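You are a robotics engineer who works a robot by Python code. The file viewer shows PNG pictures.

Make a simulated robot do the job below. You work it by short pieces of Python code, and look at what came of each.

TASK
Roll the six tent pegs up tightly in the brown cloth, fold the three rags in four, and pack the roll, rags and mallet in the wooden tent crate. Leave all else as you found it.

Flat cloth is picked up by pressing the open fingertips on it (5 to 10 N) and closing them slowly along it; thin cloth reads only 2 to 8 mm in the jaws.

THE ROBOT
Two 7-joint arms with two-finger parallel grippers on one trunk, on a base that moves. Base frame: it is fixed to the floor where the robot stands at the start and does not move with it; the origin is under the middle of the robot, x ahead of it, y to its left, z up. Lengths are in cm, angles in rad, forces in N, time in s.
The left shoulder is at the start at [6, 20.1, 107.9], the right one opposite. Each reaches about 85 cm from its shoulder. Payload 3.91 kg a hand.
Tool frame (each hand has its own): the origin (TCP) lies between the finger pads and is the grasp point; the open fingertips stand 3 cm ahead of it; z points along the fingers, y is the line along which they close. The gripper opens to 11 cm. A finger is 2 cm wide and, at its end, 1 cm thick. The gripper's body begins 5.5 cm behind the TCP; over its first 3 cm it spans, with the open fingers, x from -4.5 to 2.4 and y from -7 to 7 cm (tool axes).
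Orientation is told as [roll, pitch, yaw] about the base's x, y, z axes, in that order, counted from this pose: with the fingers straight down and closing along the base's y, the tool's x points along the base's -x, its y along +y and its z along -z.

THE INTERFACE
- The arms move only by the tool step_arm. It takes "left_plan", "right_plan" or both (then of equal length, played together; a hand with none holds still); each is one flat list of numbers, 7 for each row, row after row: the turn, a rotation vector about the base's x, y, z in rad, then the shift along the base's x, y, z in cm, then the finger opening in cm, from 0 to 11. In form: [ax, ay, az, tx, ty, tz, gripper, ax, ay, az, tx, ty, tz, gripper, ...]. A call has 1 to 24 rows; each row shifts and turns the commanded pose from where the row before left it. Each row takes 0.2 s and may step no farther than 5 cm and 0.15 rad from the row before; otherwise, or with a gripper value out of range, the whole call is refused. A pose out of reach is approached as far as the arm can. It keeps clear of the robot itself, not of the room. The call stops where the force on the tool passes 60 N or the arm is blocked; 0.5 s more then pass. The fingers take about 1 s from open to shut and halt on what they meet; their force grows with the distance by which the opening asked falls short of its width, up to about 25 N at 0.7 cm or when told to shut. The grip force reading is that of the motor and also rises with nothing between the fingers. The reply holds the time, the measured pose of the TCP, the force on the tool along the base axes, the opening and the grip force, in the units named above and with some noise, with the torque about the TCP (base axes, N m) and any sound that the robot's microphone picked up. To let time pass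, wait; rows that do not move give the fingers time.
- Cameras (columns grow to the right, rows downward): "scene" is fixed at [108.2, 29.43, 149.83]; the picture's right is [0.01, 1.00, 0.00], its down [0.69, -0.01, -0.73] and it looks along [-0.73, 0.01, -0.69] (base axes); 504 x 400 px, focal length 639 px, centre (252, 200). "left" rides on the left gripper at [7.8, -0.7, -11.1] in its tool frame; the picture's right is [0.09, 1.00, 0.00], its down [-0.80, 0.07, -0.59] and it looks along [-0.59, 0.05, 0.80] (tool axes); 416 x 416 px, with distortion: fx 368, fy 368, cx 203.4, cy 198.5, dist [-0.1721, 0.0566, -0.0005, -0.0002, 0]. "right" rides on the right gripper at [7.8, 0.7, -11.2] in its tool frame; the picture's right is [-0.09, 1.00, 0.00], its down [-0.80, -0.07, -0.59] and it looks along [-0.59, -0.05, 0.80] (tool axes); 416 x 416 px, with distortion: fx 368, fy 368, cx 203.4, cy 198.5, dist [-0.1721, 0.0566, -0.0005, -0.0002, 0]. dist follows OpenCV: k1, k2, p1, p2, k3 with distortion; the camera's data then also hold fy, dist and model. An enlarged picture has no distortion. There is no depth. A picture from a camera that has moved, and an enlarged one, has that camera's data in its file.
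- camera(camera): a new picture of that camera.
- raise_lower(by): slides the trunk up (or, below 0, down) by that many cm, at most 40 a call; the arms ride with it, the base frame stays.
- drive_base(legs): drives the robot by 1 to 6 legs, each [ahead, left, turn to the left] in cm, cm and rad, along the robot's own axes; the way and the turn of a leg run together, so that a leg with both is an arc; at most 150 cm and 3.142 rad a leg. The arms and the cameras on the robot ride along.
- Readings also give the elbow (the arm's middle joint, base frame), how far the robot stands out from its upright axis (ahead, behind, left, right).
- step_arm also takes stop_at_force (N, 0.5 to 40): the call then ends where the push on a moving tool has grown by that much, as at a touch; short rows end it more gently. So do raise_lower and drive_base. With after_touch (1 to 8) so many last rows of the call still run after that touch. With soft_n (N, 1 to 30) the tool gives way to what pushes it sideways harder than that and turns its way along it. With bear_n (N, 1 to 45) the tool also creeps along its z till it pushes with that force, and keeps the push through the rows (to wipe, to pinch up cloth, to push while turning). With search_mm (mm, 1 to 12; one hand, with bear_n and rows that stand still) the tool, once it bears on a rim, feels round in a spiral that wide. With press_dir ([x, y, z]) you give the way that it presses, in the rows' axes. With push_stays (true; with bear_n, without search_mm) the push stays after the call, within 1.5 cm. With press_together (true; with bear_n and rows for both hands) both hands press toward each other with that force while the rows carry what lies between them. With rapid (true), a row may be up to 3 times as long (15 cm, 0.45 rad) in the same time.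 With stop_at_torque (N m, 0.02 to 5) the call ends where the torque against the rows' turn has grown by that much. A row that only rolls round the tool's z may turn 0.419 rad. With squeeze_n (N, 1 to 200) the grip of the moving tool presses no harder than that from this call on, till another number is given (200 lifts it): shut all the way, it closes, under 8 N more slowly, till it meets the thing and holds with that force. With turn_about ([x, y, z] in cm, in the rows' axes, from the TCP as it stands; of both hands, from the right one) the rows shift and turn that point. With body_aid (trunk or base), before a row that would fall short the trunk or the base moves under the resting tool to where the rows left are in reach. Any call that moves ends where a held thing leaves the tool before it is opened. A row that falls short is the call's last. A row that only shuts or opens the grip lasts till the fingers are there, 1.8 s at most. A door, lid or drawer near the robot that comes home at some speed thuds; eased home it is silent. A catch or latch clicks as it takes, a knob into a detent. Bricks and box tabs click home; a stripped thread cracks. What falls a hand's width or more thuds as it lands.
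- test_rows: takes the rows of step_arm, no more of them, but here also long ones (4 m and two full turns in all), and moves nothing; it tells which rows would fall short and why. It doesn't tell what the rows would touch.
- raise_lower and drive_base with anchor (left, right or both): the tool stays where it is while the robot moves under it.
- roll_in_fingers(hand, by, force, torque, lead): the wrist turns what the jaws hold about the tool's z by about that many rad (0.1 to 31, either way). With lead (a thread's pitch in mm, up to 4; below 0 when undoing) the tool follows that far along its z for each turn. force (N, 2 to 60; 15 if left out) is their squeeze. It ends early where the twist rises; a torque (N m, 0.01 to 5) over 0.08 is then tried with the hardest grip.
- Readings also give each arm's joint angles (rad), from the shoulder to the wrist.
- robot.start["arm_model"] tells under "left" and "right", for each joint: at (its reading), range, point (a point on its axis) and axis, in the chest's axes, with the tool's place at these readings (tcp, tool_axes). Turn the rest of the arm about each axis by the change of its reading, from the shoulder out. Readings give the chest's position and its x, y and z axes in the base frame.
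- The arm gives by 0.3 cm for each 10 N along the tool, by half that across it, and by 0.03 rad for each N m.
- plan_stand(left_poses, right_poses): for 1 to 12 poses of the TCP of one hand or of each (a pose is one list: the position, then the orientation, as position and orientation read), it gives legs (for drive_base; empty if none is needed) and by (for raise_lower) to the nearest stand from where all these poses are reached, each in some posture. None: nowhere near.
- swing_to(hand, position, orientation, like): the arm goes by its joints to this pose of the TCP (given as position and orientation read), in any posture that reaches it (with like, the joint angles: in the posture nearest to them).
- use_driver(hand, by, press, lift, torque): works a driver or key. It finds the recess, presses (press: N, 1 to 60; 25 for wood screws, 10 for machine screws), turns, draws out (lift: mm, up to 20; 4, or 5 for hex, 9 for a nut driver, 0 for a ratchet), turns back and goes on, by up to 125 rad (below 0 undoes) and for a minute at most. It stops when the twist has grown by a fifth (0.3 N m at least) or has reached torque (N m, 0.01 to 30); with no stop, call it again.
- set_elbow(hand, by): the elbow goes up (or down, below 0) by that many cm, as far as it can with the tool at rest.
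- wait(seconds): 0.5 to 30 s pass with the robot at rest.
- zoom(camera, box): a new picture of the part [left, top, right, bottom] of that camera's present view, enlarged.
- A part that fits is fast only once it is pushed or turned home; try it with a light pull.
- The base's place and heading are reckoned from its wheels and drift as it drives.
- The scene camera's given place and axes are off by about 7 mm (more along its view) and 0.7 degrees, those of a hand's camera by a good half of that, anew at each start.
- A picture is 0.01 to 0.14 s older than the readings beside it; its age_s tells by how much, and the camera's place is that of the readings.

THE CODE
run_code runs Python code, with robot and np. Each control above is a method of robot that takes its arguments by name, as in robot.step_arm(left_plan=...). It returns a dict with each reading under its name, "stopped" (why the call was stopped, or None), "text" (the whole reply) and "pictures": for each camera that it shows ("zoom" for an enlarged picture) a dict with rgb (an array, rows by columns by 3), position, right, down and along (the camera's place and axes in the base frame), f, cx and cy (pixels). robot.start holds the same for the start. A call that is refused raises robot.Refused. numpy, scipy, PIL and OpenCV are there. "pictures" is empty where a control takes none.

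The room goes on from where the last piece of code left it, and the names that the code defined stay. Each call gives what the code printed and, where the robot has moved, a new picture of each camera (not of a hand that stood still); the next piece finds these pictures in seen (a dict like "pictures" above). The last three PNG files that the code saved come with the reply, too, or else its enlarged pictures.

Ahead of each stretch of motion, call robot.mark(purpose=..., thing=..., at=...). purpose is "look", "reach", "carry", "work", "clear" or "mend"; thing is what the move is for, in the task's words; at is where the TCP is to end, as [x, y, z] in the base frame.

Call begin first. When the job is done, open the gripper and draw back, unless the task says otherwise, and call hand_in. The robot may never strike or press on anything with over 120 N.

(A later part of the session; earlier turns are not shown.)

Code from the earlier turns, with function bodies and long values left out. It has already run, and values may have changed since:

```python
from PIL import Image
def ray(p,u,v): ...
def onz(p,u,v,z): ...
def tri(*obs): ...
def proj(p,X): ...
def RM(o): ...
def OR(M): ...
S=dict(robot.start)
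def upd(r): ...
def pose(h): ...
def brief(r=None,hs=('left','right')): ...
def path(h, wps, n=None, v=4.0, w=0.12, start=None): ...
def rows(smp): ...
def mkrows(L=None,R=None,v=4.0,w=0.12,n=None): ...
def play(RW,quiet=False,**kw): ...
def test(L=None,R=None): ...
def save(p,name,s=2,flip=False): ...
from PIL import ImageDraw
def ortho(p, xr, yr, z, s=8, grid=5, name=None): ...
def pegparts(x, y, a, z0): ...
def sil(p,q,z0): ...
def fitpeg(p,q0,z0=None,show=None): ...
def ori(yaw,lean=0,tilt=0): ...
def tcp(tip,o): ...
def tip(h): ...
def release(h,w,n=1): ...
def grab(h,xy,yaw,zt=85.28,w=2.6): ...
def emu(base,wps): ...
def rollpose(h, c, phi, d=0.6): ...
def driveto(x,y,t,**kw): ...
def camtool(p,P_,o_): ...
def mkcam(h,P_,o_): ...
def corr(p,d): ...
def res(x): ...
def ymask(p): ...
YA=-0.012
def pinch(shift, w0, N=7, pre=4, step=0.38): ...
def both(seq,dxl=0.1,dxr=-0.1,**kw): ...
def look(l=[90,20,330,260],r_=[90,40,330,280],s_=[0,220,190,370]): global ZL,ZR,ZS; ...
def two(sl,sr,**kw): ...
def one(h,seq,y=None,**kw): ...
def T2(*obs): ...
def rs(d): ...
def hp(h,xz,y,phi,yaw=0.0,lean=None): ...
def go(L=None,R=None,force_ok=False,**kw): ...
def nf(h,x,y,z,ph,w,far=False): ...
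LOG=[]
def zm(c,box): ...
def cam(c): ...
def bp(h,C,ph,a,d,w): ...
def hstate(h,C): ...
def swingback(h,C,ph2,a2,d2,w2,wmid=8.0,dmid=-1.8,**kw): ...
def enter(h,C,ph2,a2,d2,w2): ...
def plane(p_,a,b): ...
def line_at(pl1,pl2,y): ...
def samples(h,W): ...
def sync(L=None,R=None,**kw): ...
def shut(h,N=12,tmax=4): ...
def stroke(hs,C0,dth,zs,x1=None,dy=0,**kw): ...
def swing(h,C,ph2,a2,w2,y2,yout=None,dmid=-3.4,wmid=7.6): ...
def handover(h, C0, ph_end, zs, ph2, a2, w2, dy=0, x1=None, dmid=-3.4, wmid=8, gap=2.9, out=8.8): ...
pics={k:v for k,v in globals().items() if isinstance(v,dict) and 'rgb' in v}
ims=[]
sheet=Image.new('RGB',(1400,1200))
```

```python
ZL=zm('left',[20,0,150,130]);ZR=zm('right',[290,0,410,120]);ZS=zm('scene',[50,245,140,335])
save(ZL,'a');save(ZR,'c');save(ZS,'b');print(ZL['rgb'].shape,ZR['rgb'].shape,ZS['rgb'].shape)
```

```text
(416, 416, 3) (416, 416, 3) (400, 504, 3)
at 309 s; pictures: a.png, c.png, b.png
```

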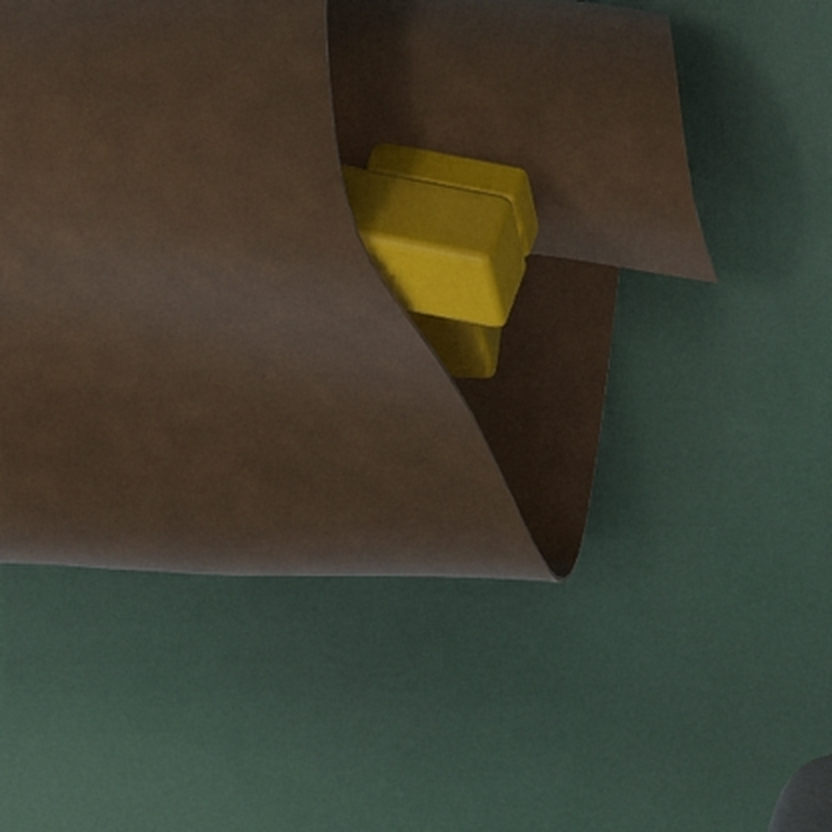

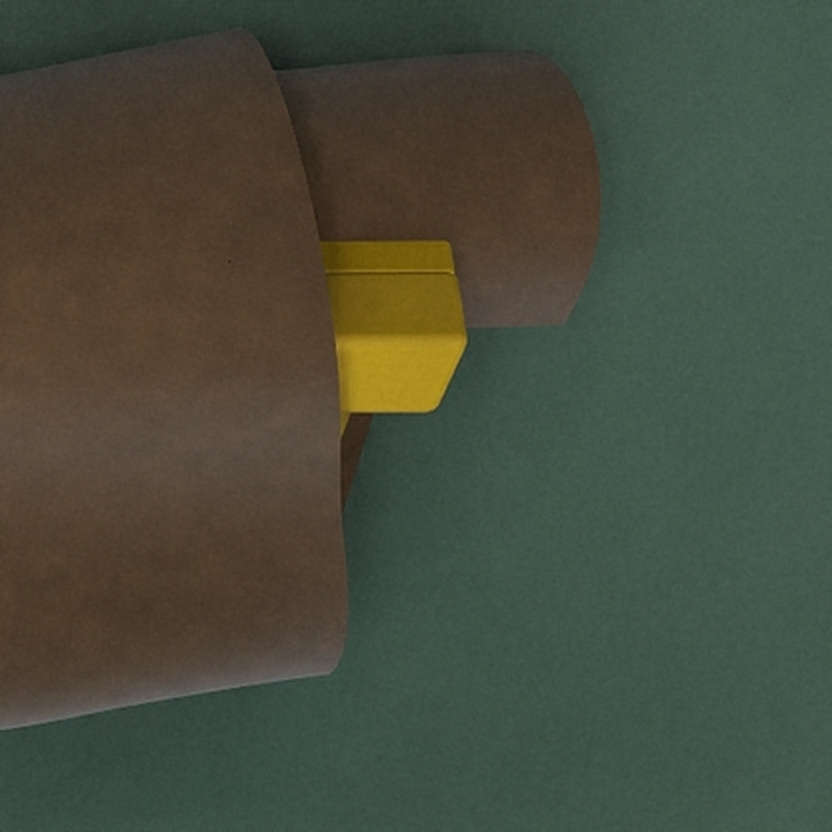

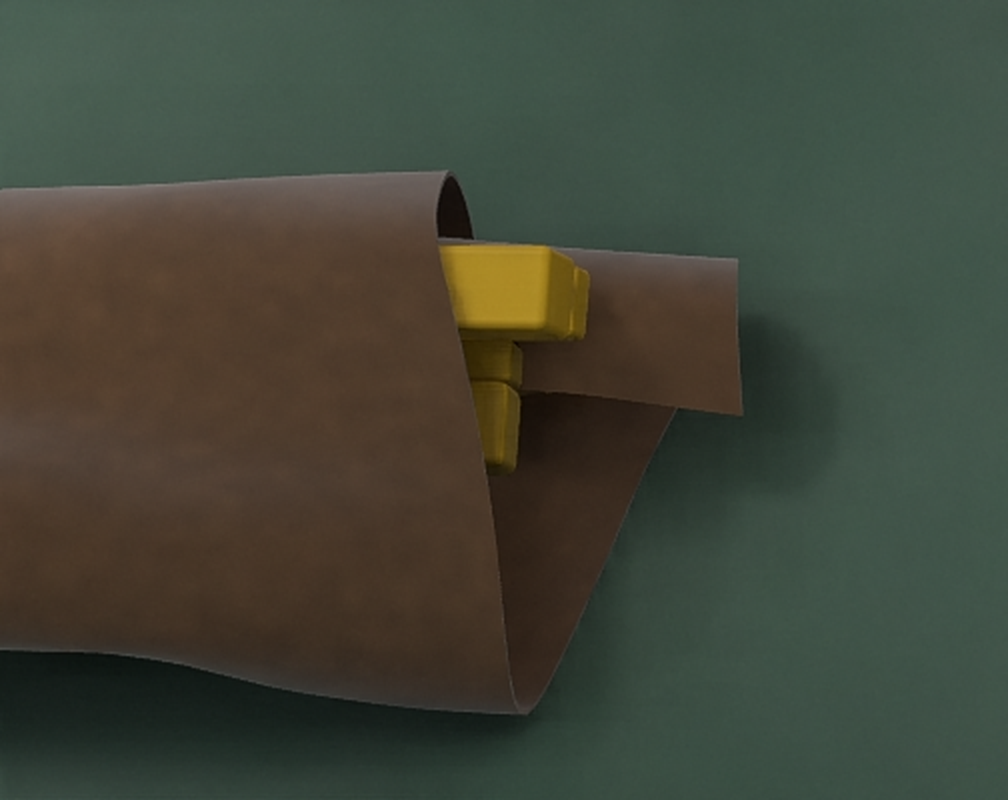

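```python
print('inner corner',T2((ZL,716,281),(ZR,566,323)))
print('head',T2((ZL,490,252),(ZR,465,338)),T2((ZL,503,326),(ZR,435,411)))
Rc=np.array([(245,30),(275,72),(300,150),(322,240),(338,340),(340,440),(345,560),(346,640),(330,673)],float)
from scipy.interpolate import interp1d
f_=interp1d(np.arange(len(Rc)),Rc,axis=0);Rd=f_(np.linspace(0,len(Rc)-1,300))
for u,v in [(326,0),(330,100),(343,180),(365,250),(410,320),(455,385),(510,480),(550,568)]:
    best=min((T2((ZL,u,v),(ZR,*q)) for q in Rd),key=lambda t:sum(t[1]))
    print((u,v),best)
```

```text
inner corner (array([56.029, 13.956, 86.463]), [0.03, 0.03])
head (array([55.311, 11.597, 89.148]), [0.01, 0.01]) (array([56.28 , 11.539, 88.704]), [0.02, 0.02])
(326, 0) (array([52.789,  9.573, 87.966]), [0.0, 0.0])
(330, 100) (array([53.753,  9.742, 88.836]), [0.0, 0.0])
(343, 180) (array([54.576,  9.896, 89.24 ]), [0.0, 0.0])
(365, 250) (array([55.357, 10.067, 89.303]), [0.0, 0.0])
(410, 320) (array([56.275, 10.353, 88.79 ]), [0.01, 0.01])
(455, 385) (array([57.212, 10.668, 88.237]), [0.01, 0.01])
(510, 480) (array([58.658, 11.088, 87.603]), [0.0, 0.0])
(550, 568) (array([60.147, 11.337, 86.892]), [0.0, 0.0])
at 309 s; pictures: none, as the robot has not moved
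```

```python
robot.mark(purpose='mend',thing='brown cloth roll (draw it tight)',at=[56.4,0.4,88.5])
W=[(*hp('right',(56.4,95.0),0.8,0,YA),10.2),(*hp('right',(56.4,90.5),0.8,0,YA),10.2)]
W.insert(0,([56.2,-0.2,102.5],[0,0,0.8],8))
r=go(R=W,v=3,w=0.145)
r=go(R=[(*hp('right',(56.4,85.55),0.8,0,YA),10.2)],v=1.0,stop_at_force=4)
a=cam('left');save(a,'a');c=cam('right');save(c,'c');b=zm('scene',[0,220,190,370]);save(b,'b')
```

```text
right p [56.37, 0.38, 93.44] o [0.005, -0.154, 1.562] F [-0.4, 0.1, 0.7] w 10.03 gf 0.1
  > right joints allow a turn about the tool's z of: [5.411, -2.618]
  > stops so far: 1, the hardest at 65 N
right p [56.36, 0.29, 88.55] o [-0.004, -0.143, 1.562] F [-0.2, 0.0, 0.6] w 10.03 gf 0.1
  > right joints allow a turn about the tool's z of: [5.411, -2.618]
  > stops so far: 1, the hardest at 65 N
at 315 s; pictures: scene, right, a.png, c.png, b.png
```

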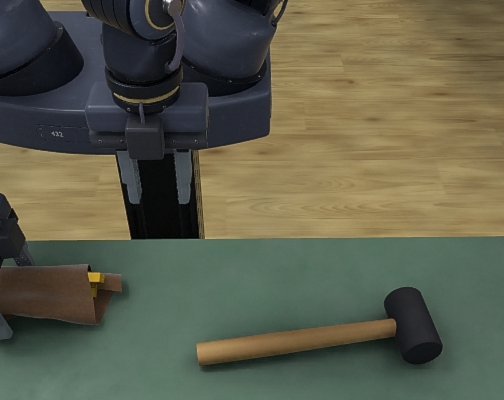

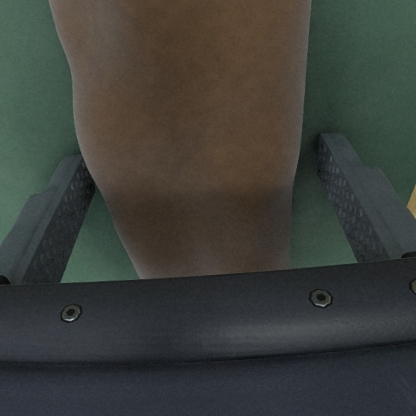

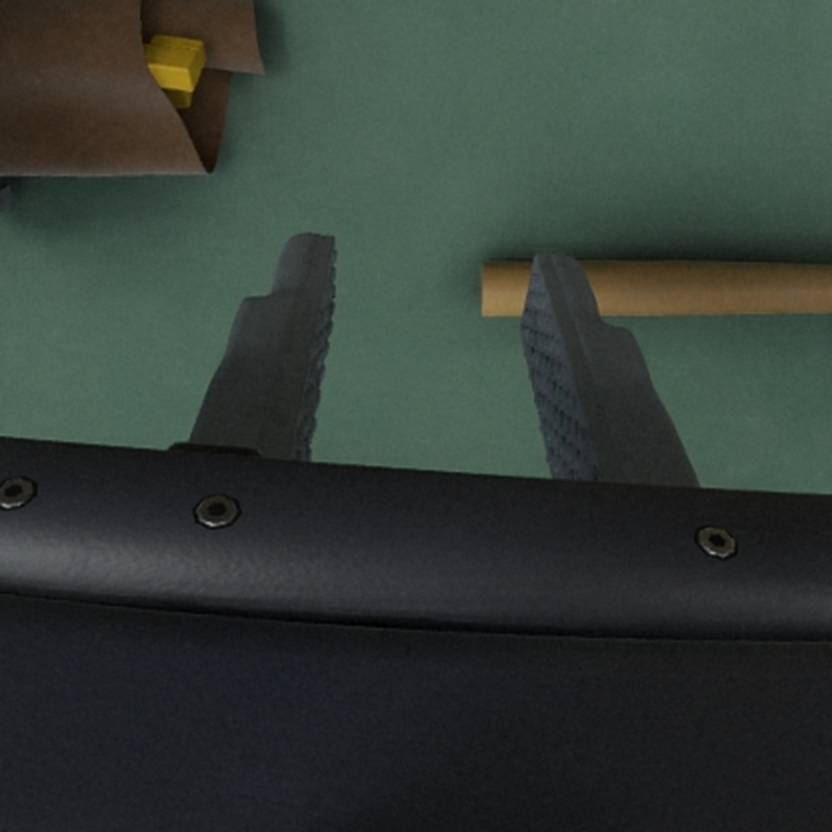

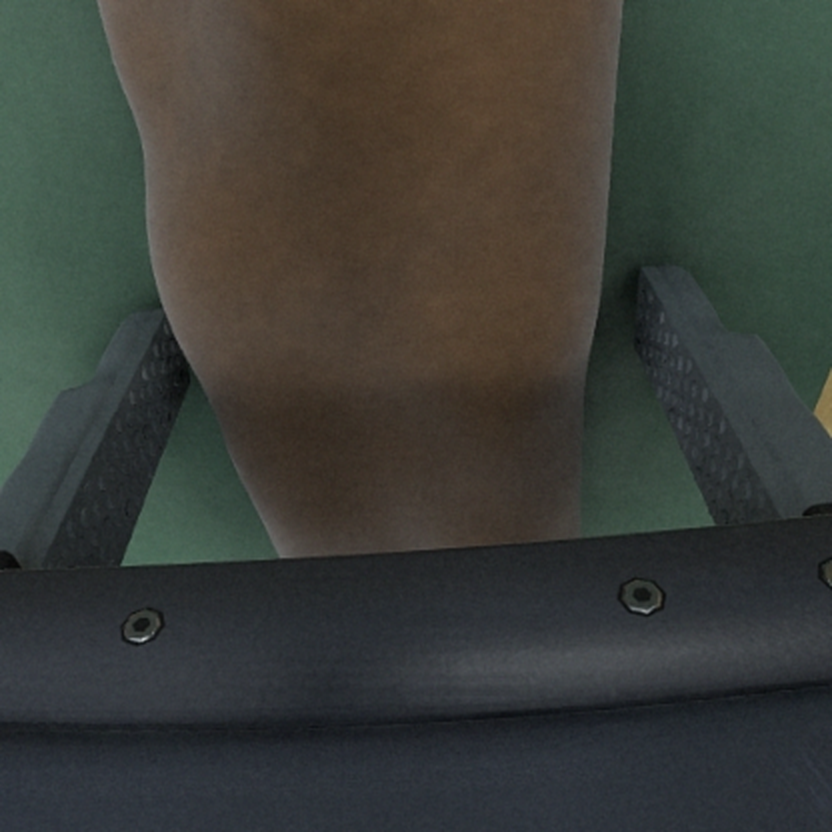

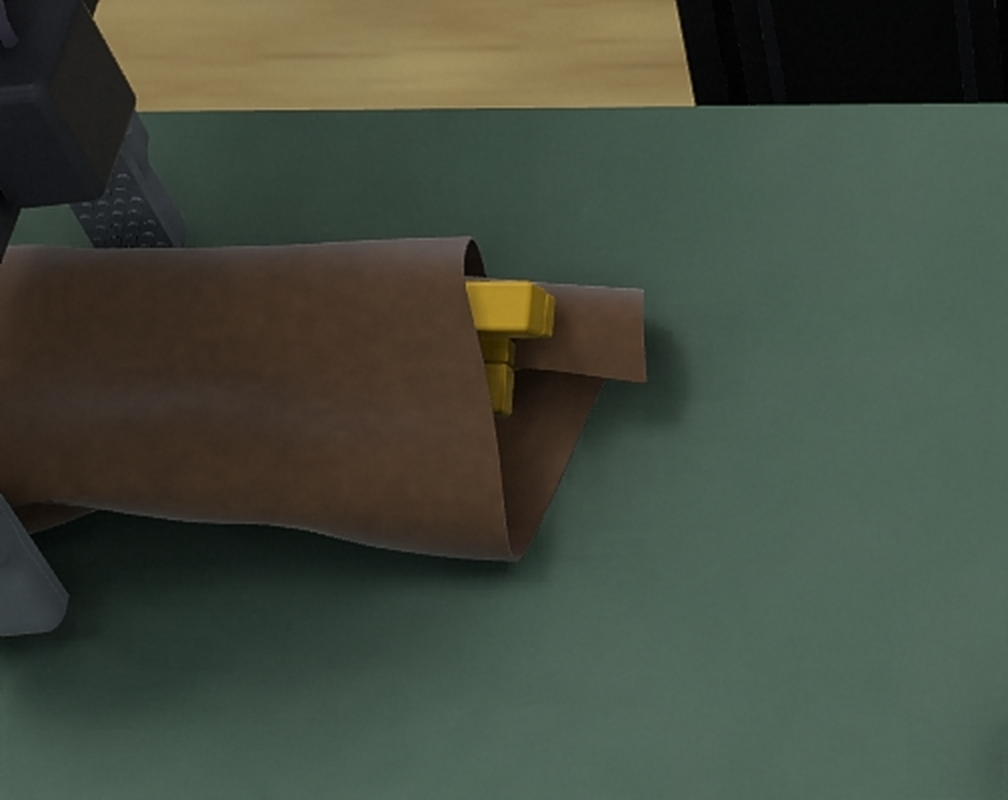

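```python
go(R=[(*hp('right',(55.5,85.5),0.8,0,YA),5.8)],n=5,quiet=True)
shut('right',8)
t=tip('right');print(t)
go(R=[(*hp('right',(55.7,90.0),1.6,0,YA),0)],v=1.0)
a=cam('left');save(a,'a');c=cam('right');save(c,'c');b=zm('scene',[0,200,190,350]);save(b,'b')
```

```text
right p [55.48, 0.35, 88.52] o [-0.002, -0.152, 1.555] F [-0.2, 0.0, 2.3] w 3.31 gf 6.6
  > right joints allow a turn about the tool's z of: [5.411, -2.618]
  > stops so far: 1, the hardest at 65 N
[55.493  0.804 85.555]
right p [55.71, 1.16, 93.02] o [0.004, -0.148, 1.555] F [-0.4, 0.1, 0.0] w 1.91 gf 0.1
  > right joints allow a turn about the tool's z of: [5.236, -2.618]
  > stops so far: 1, the hardest at 65 N
at 322 s; pictures: scene, right, a.png, c.png, b.png
```

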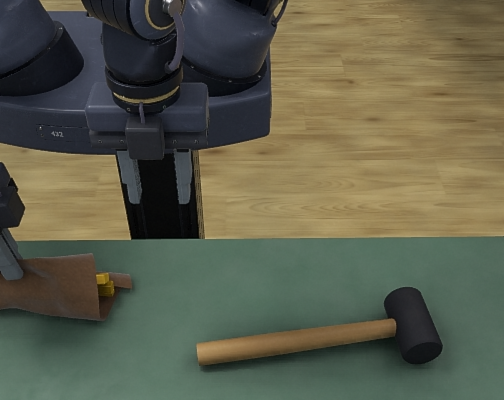

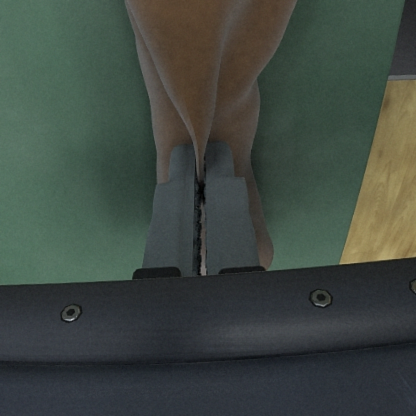

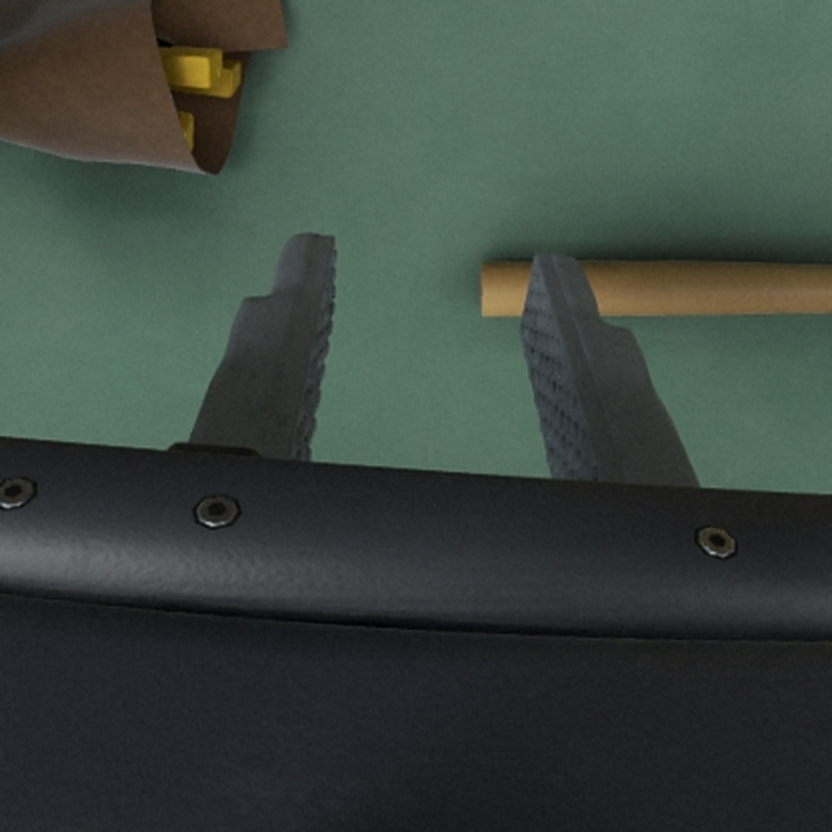

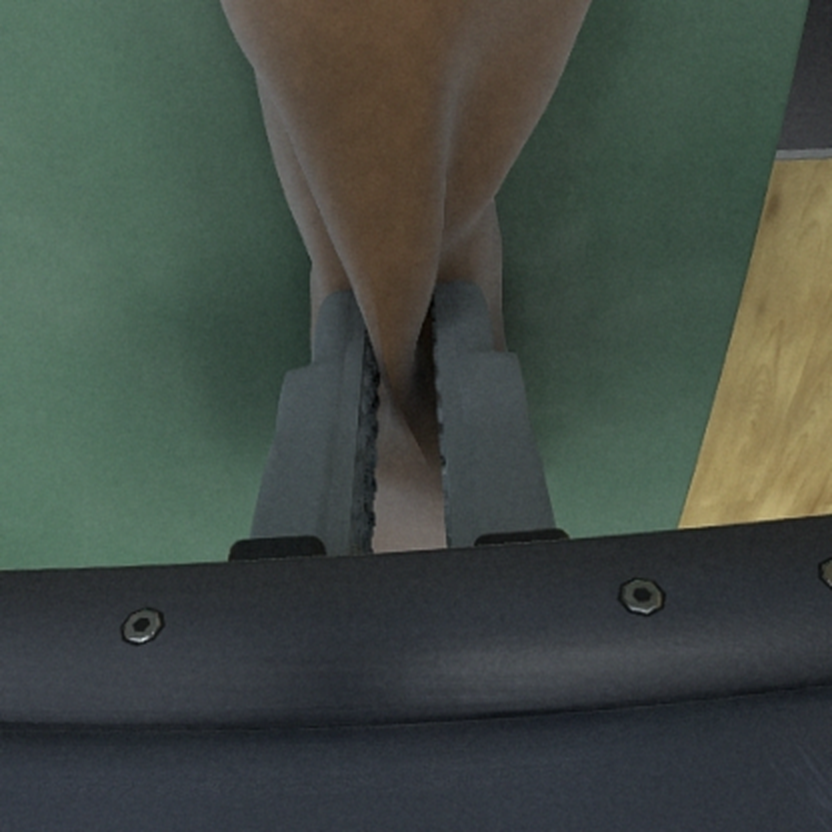

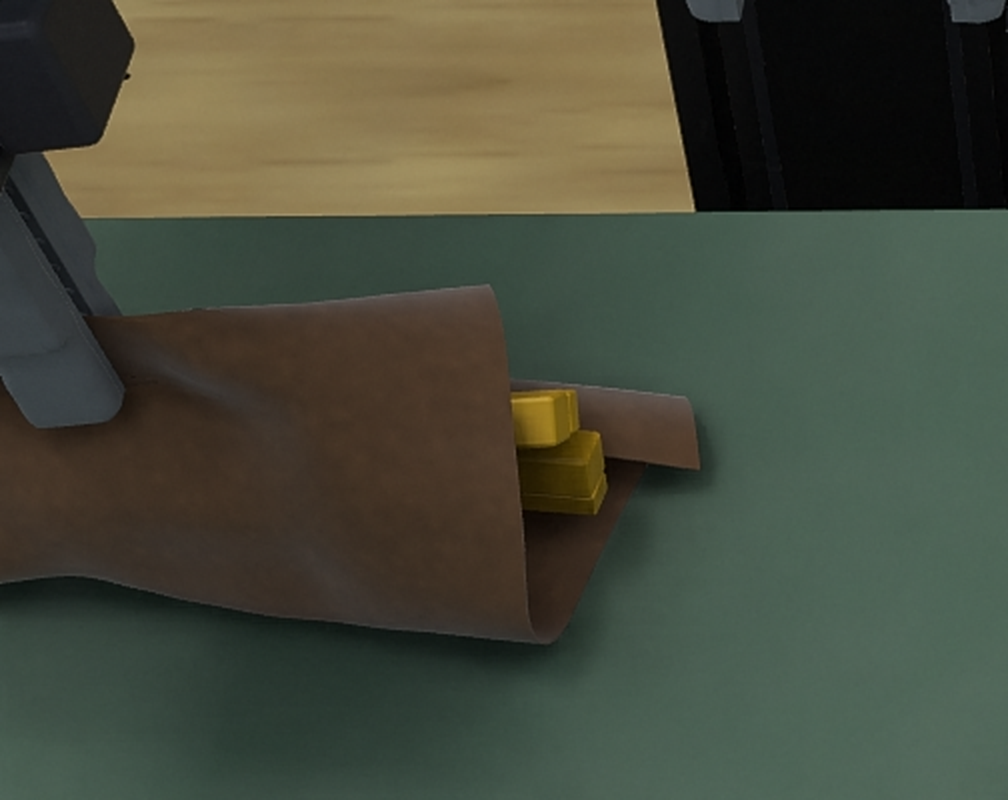

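```python
a=cam('left');c=cam('right');b=zm('scene',[0,230,150,350]);save(b,'b');save(c,'c')
ZL=zm('left',[0,0,160,160]);save(ZL,'a')
print(seen['right'].keys())
for n_,uv,z in [('tail?',(272,255),85.3),('tail?',(258,185),85.5),('near',(258,100),86.5),('far',(157,170),86.5),('far',(150,120),86.5),('far',(128,10),86.5),('near',(295,5),87.5)]:
    print(n_,onz(c,*uv,z))
```

```text
dict_keys(['position', 'right', 'down', 'along', 'f', 'cx', 'cy', 'fy', 'dist', 'model', 'age_s', 'rgb'])
tail? [51.579 15.667 85.3  ]
tail? [52.745  7.678 85.5  ]
near [52.84   0.957 86.5  ]
far [58.618  4.829 86.5  ]
far [58.339  1.479 86.5  ]
far [58.194 -4.057 86.5  ]
near [51.43  -3.827 87.5  ]
at 322 s; pictures: b.png, c.png, a.png
```

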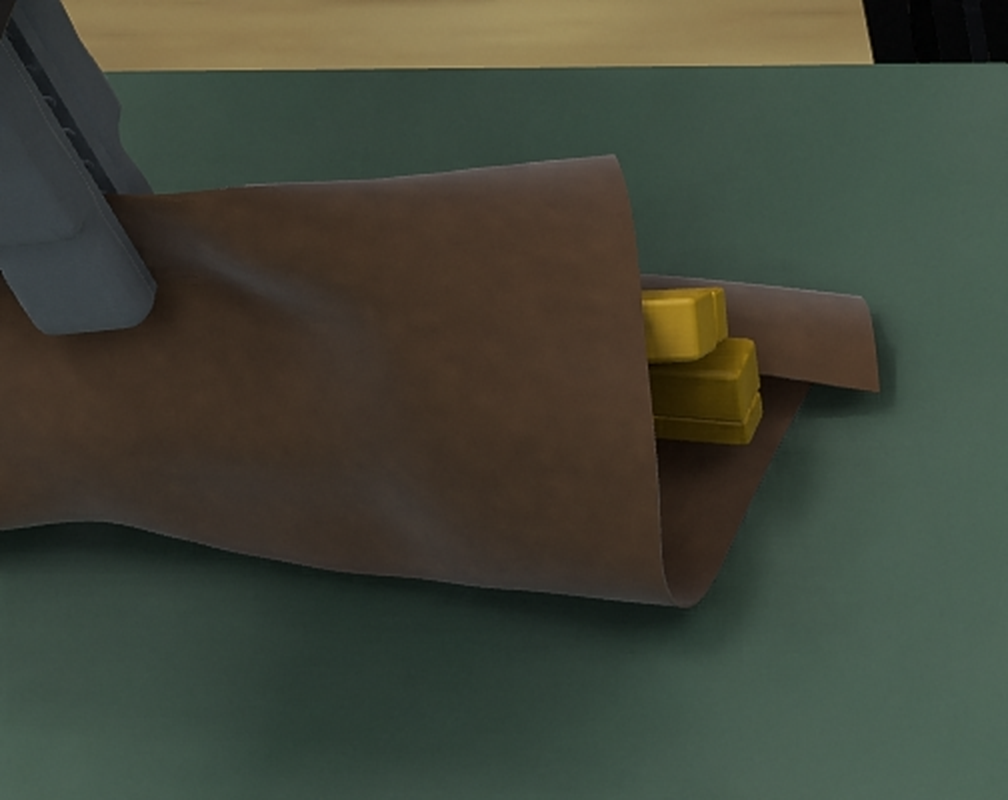

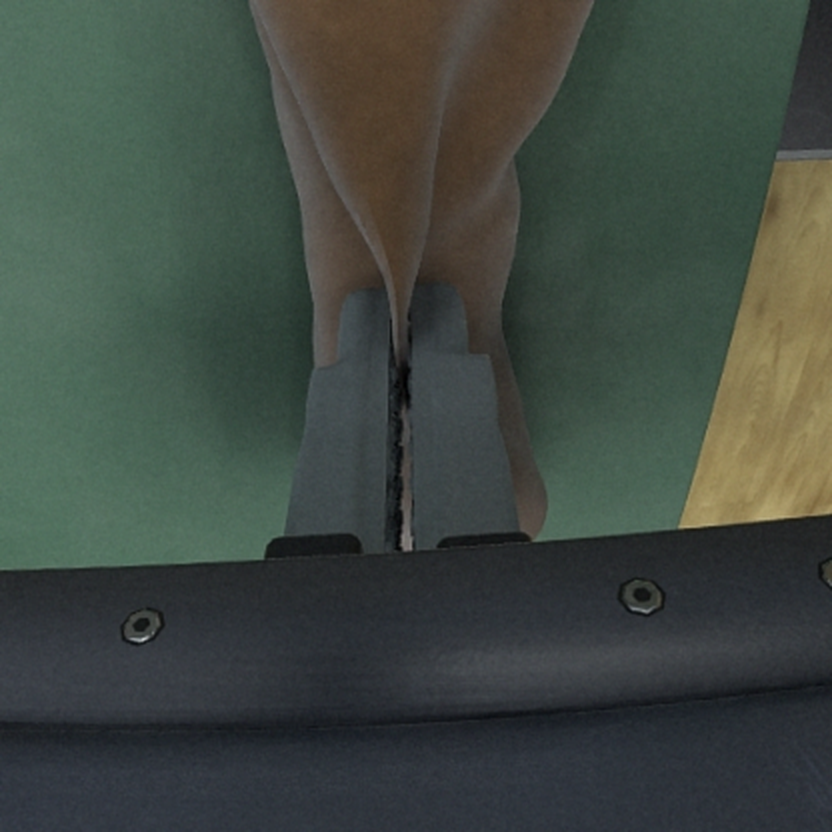

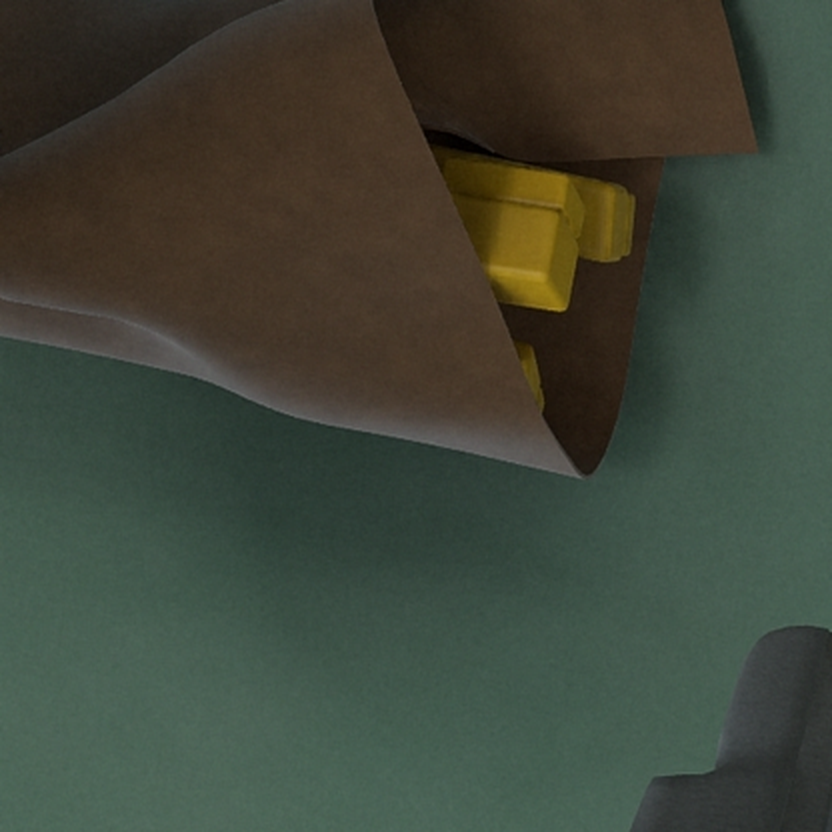

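```python
robot.mark(purpose='mend',thing='brown cloth roll (draw it tight)',at=[50.3,1.2,90.3])
W=[(*hp('right',(54.5,89.7),1.6,-0.2,YA),0),(*hp('right',(53.2,89.0),1.6,-0.4,YA),0),(*hp('right',(52.0,88.0),1.6,-0.55,YA),0)]
r=test(None,W)
if 'every row is in reach' in r['text']:
    go(R=W,v=0.6,w=0.08,stop_at_force=5)
a=cam('left');save(a,'a');c=cam('right');save(c,'c');b=zm('scene',[0,230,150,350]);save(b,'b')
```

```text
every row is in reach
right p [51.34, 1.21, 91.16] o [-0.478, -0.138, 1.635] F [-0.3, 0.4, 2.2] w 0.26 gf 12.4
STOPPED: stopped in row 10 (right hand): the force on the tool changed by as much as was asked; the commanded pose now lies on the row's line, as far along as the tool got
  > right joints allow a turn about the tool's z of: [6.283, -2.269]
  > stops so far: 1, the hardest at 65 N
  > stopped in row 10 (right hand): the force on the tool changed by as much as was asked; the commanded pose now lies on the row's line, as far along as the tool got
at 325 s; pictures: scene, right, a.png, c.png, b.png
```

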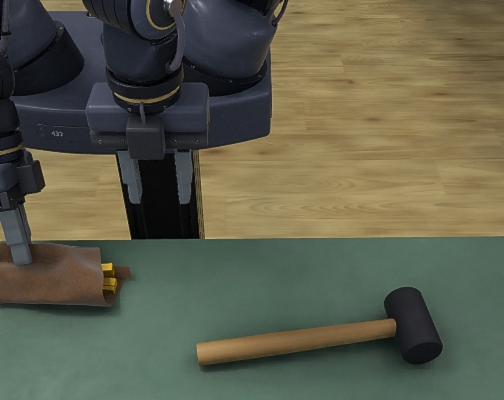

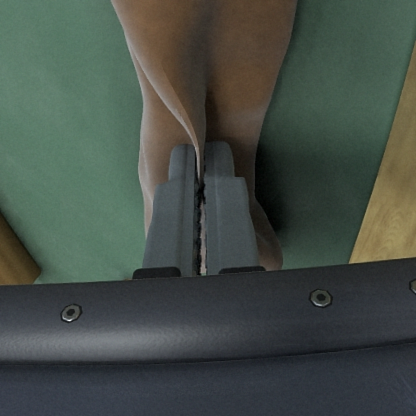

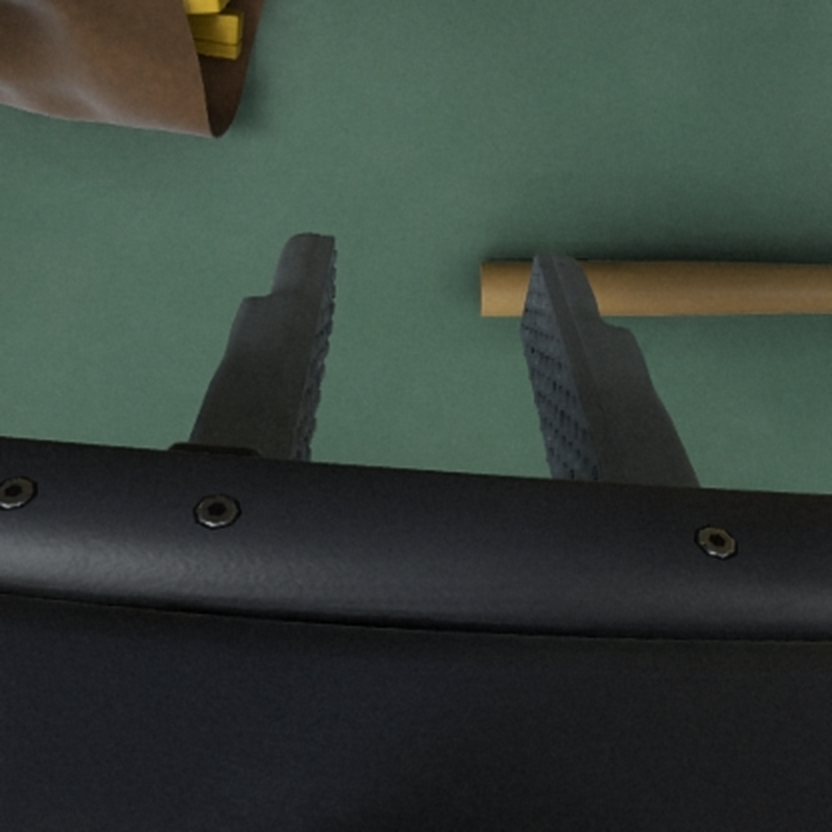

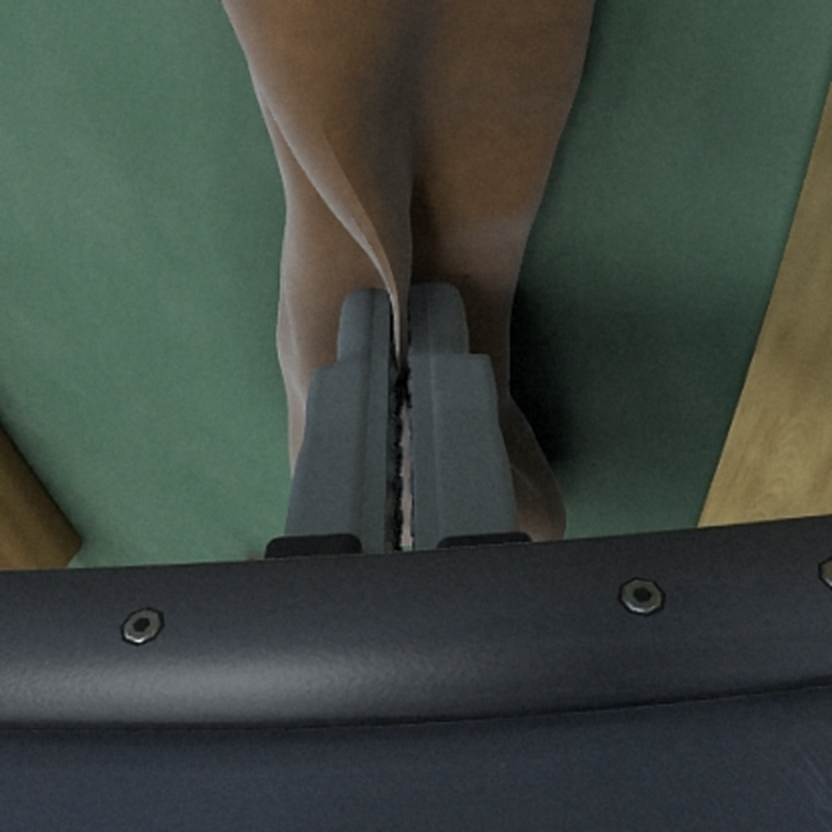

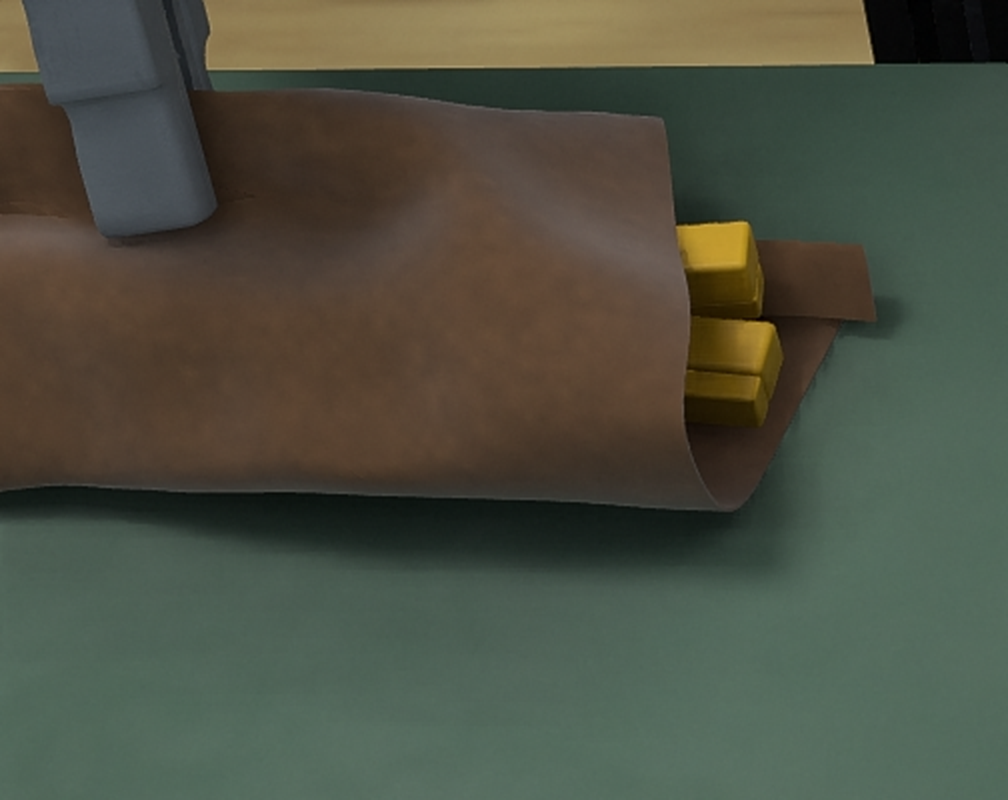

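```python
robot.mark(purpose='mend',thing='brown cloth roll (draw it tight)',at=[53.7,1.2,88.5])
t=tip('right');print(t)
W=[(*hp('right',(t[0],t[2]+0.3),1.6,-0.45,YA),2.5),(*hp('right',(53.0,90.3),1.6,-0.3,YA),6),(*hp('right',(53.4,90.8),1.6,-0.15,YA),9),(*hp('right',(53.7,90.5),1.6,0,YA),10.4)]
go(R=W,v=1.0,w=0.1,squeeze_n=200)
a=cam('left');save(a,'a');c=cam('right');save(c,'c');b=zm('scene',[0,230,150,350]);save(b,'b')
```

```text
[52.694  1.664 88.522]
right p [53.71, 1.1, 93.43] o [0.003, -0.148, 1.555] F [-0.3, 0.4, 0.9] w 10.38 gf 0.1
  > right joints allow a turn about the tool's z of: [5.411, -2.618]
  > stops so far: 1, the hardest at 65 N
at 327 s; pictures: scene, right, a.png, c.png, b.png
```

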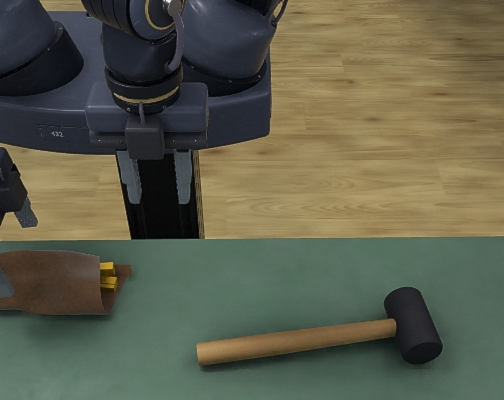

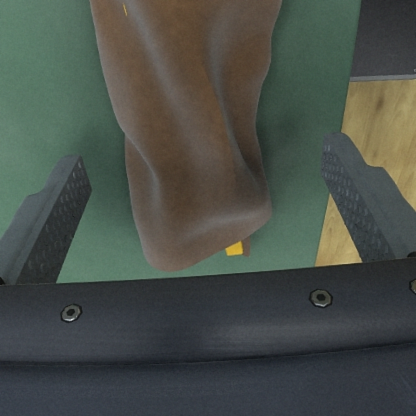

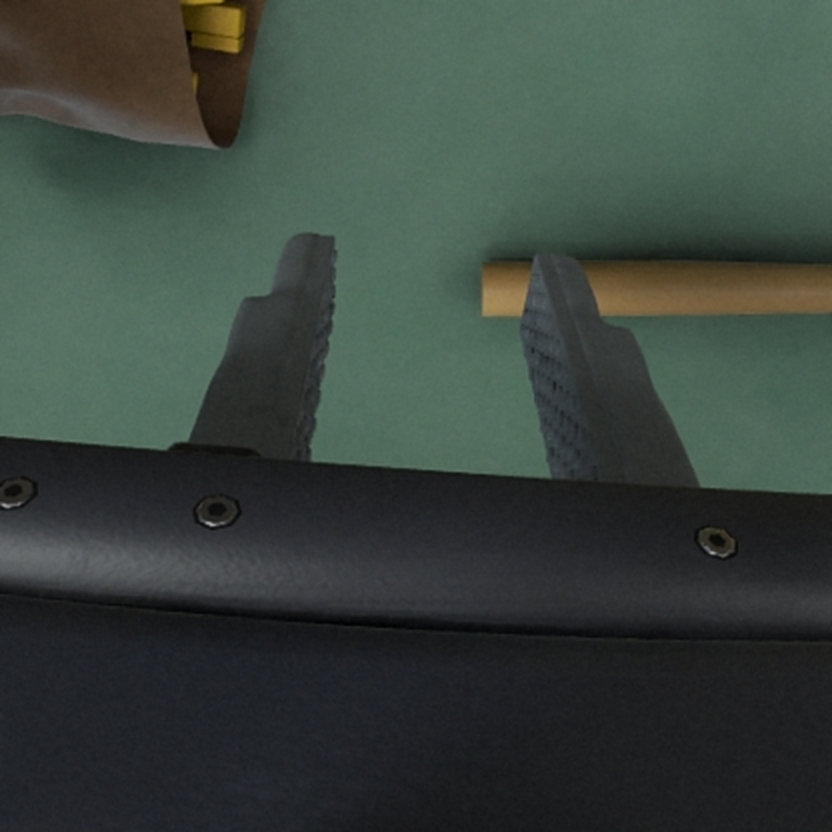

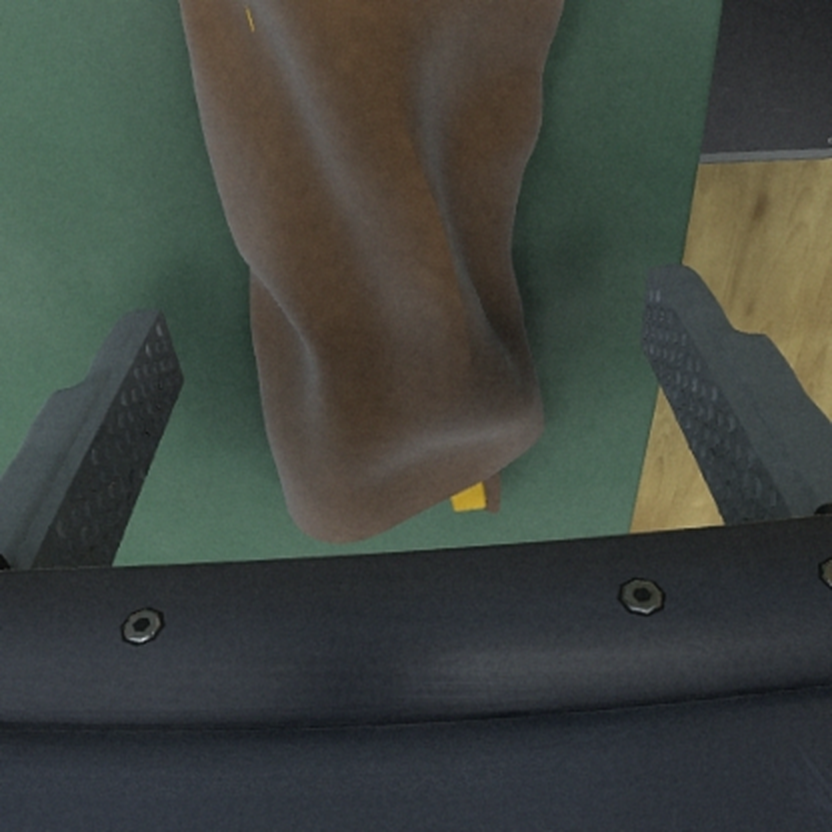

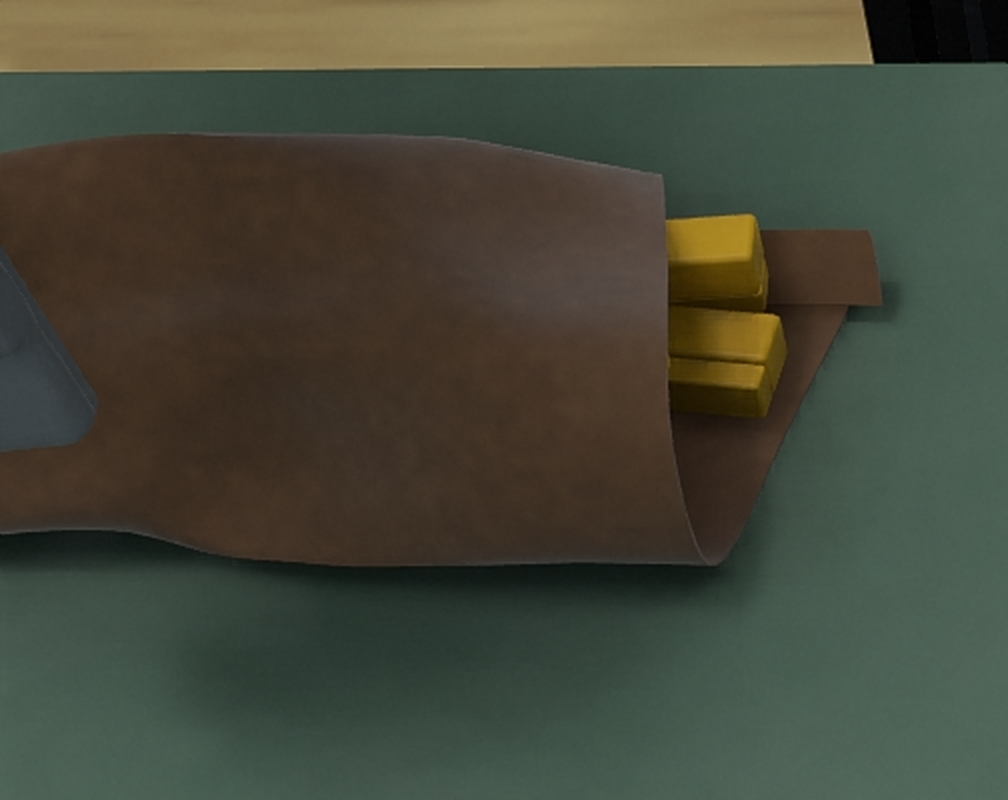

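```python
r=go(R=[(*hp('right',(54.2,85.42),1.6,0,YA),10.4)],v=1.0,stop_at_force=4)
go(R=[(*hp('right',(54.1,85.42),1.6,0,YA),6.0)],n=4,quiet=True)
shut('right',20)
for i in range(3):
    w0=S['right_gripper_width'];upd(robot.wait(seconds=0.5));print(S['right_gripper_width'],S['right_grasp_force'],S['right_contact_force'])
    if abs(S['right_gripper_width']-w0)<0.05: break
print(tip('right'))
a=cam('left');save(a,'a');c=cam('right');save(c,'c');b=zm('scene',[0,230,150,350]);save(b,'b')
```

```text
right p [54.17, 1.17, 88.42] o [0.002, -0.148, 1.555] F [-0.4, 0.1, 0.6] w 10.38 gf 0.0
  > right joints allow a turn about the tool's z of: [5.411, -2.618]
  > stops so far: 1, the hardest at 65 N
right p [54.11, 1.22, 88.39] o [-0.003, -0.157, 1.564] F [0.3, 0.3, 2.6] w 3.77 gf 18.4
  > right joints allow a turn about the tool's z of: [5.411, -2.618]
  > stops so far: 1, the hardest at 65 N
3.68 16.3 [0.0, 0.5, 2.8]
3.68 17.0 [0.5, 0.7, 2.3]
[54.129  1.679 85.417]
at 334 s; pictures: scene, right, a.png, c.png, b.png
```

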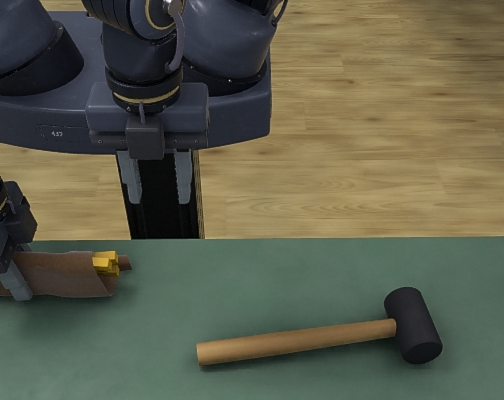

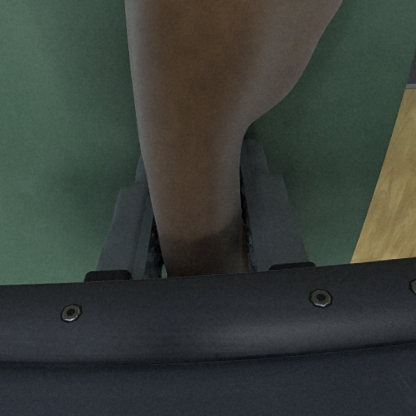

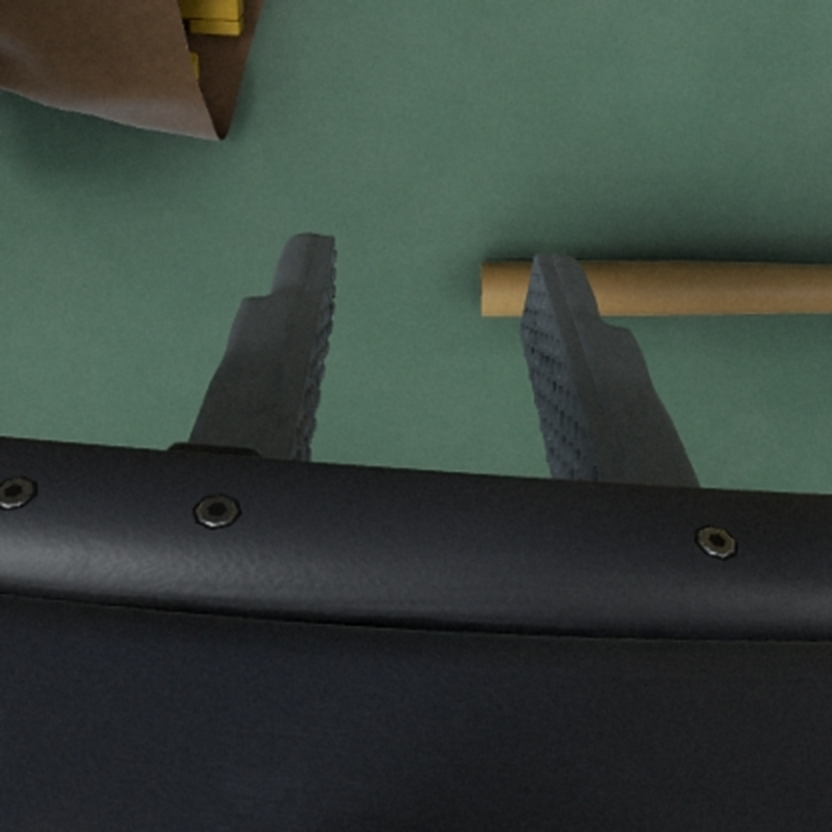

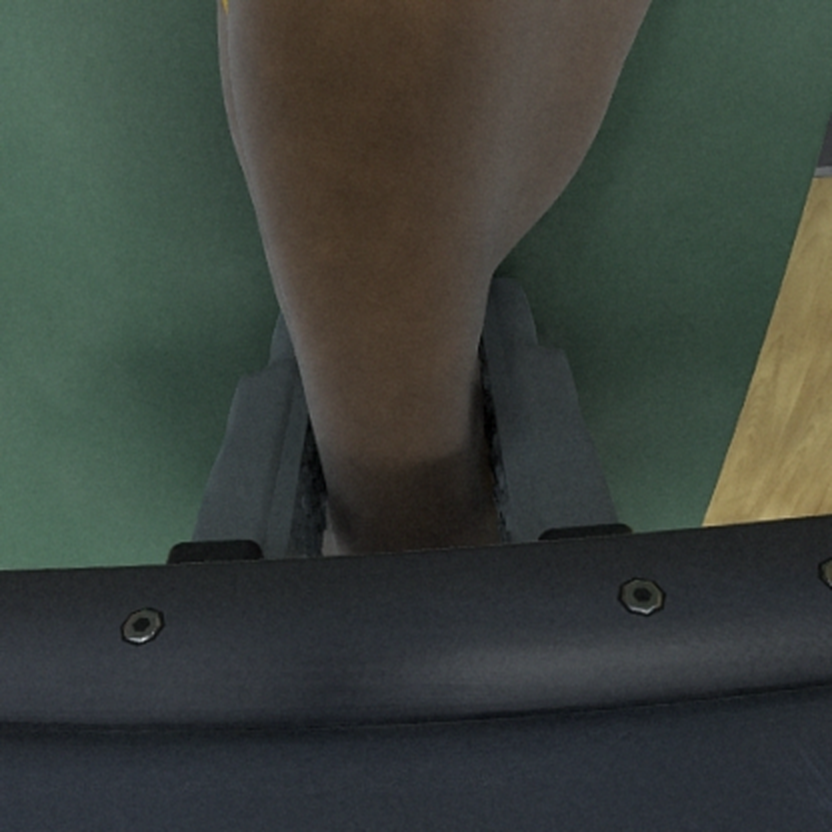

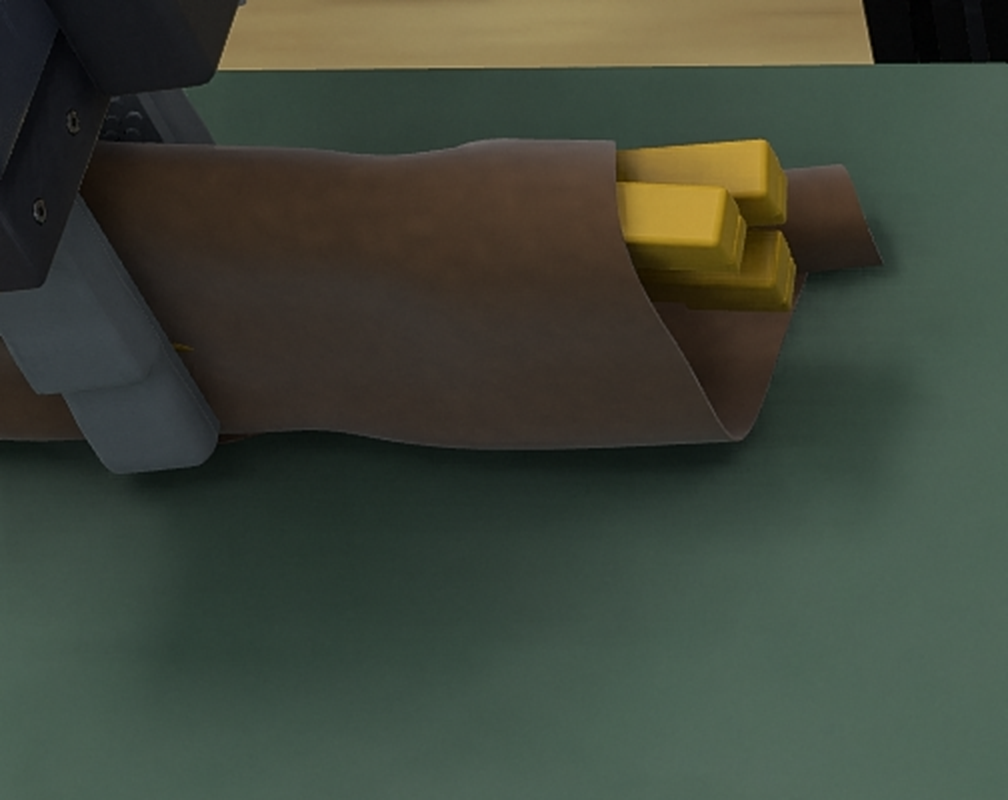

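```python
robot.mark(purpose='mend',thing='brown cloth roll (draw it tight)',at=[58,2.5,93])
go(R=[(*hp('right',(54.3,86.8),1.8,0,YA),0)],v=0.35)
if S['right_gripper_width']>2.4:
    go(R=[(*hp('right',(57.5,90.3),3.0,0,YA),0)],v=0.8)
a=cam('left');save(a,'a');c=cam('right');save(c,'c');b=zm('scene',[0,215,170,350]);save(b,'b')
```

```text
right p [54.25, 1.31, 89.76] o [0.0, -0.148, 1.564] F [-0.6, 0.1, 1.6] w 2.38 gf 19.9
  > right joints allow a turn about the tool's z of: [5.411, -2.618]
  > stops so far: 1, the hardest at 65 N
at 336 s; pictures: scene, right, a.png, c.png, b.png
```

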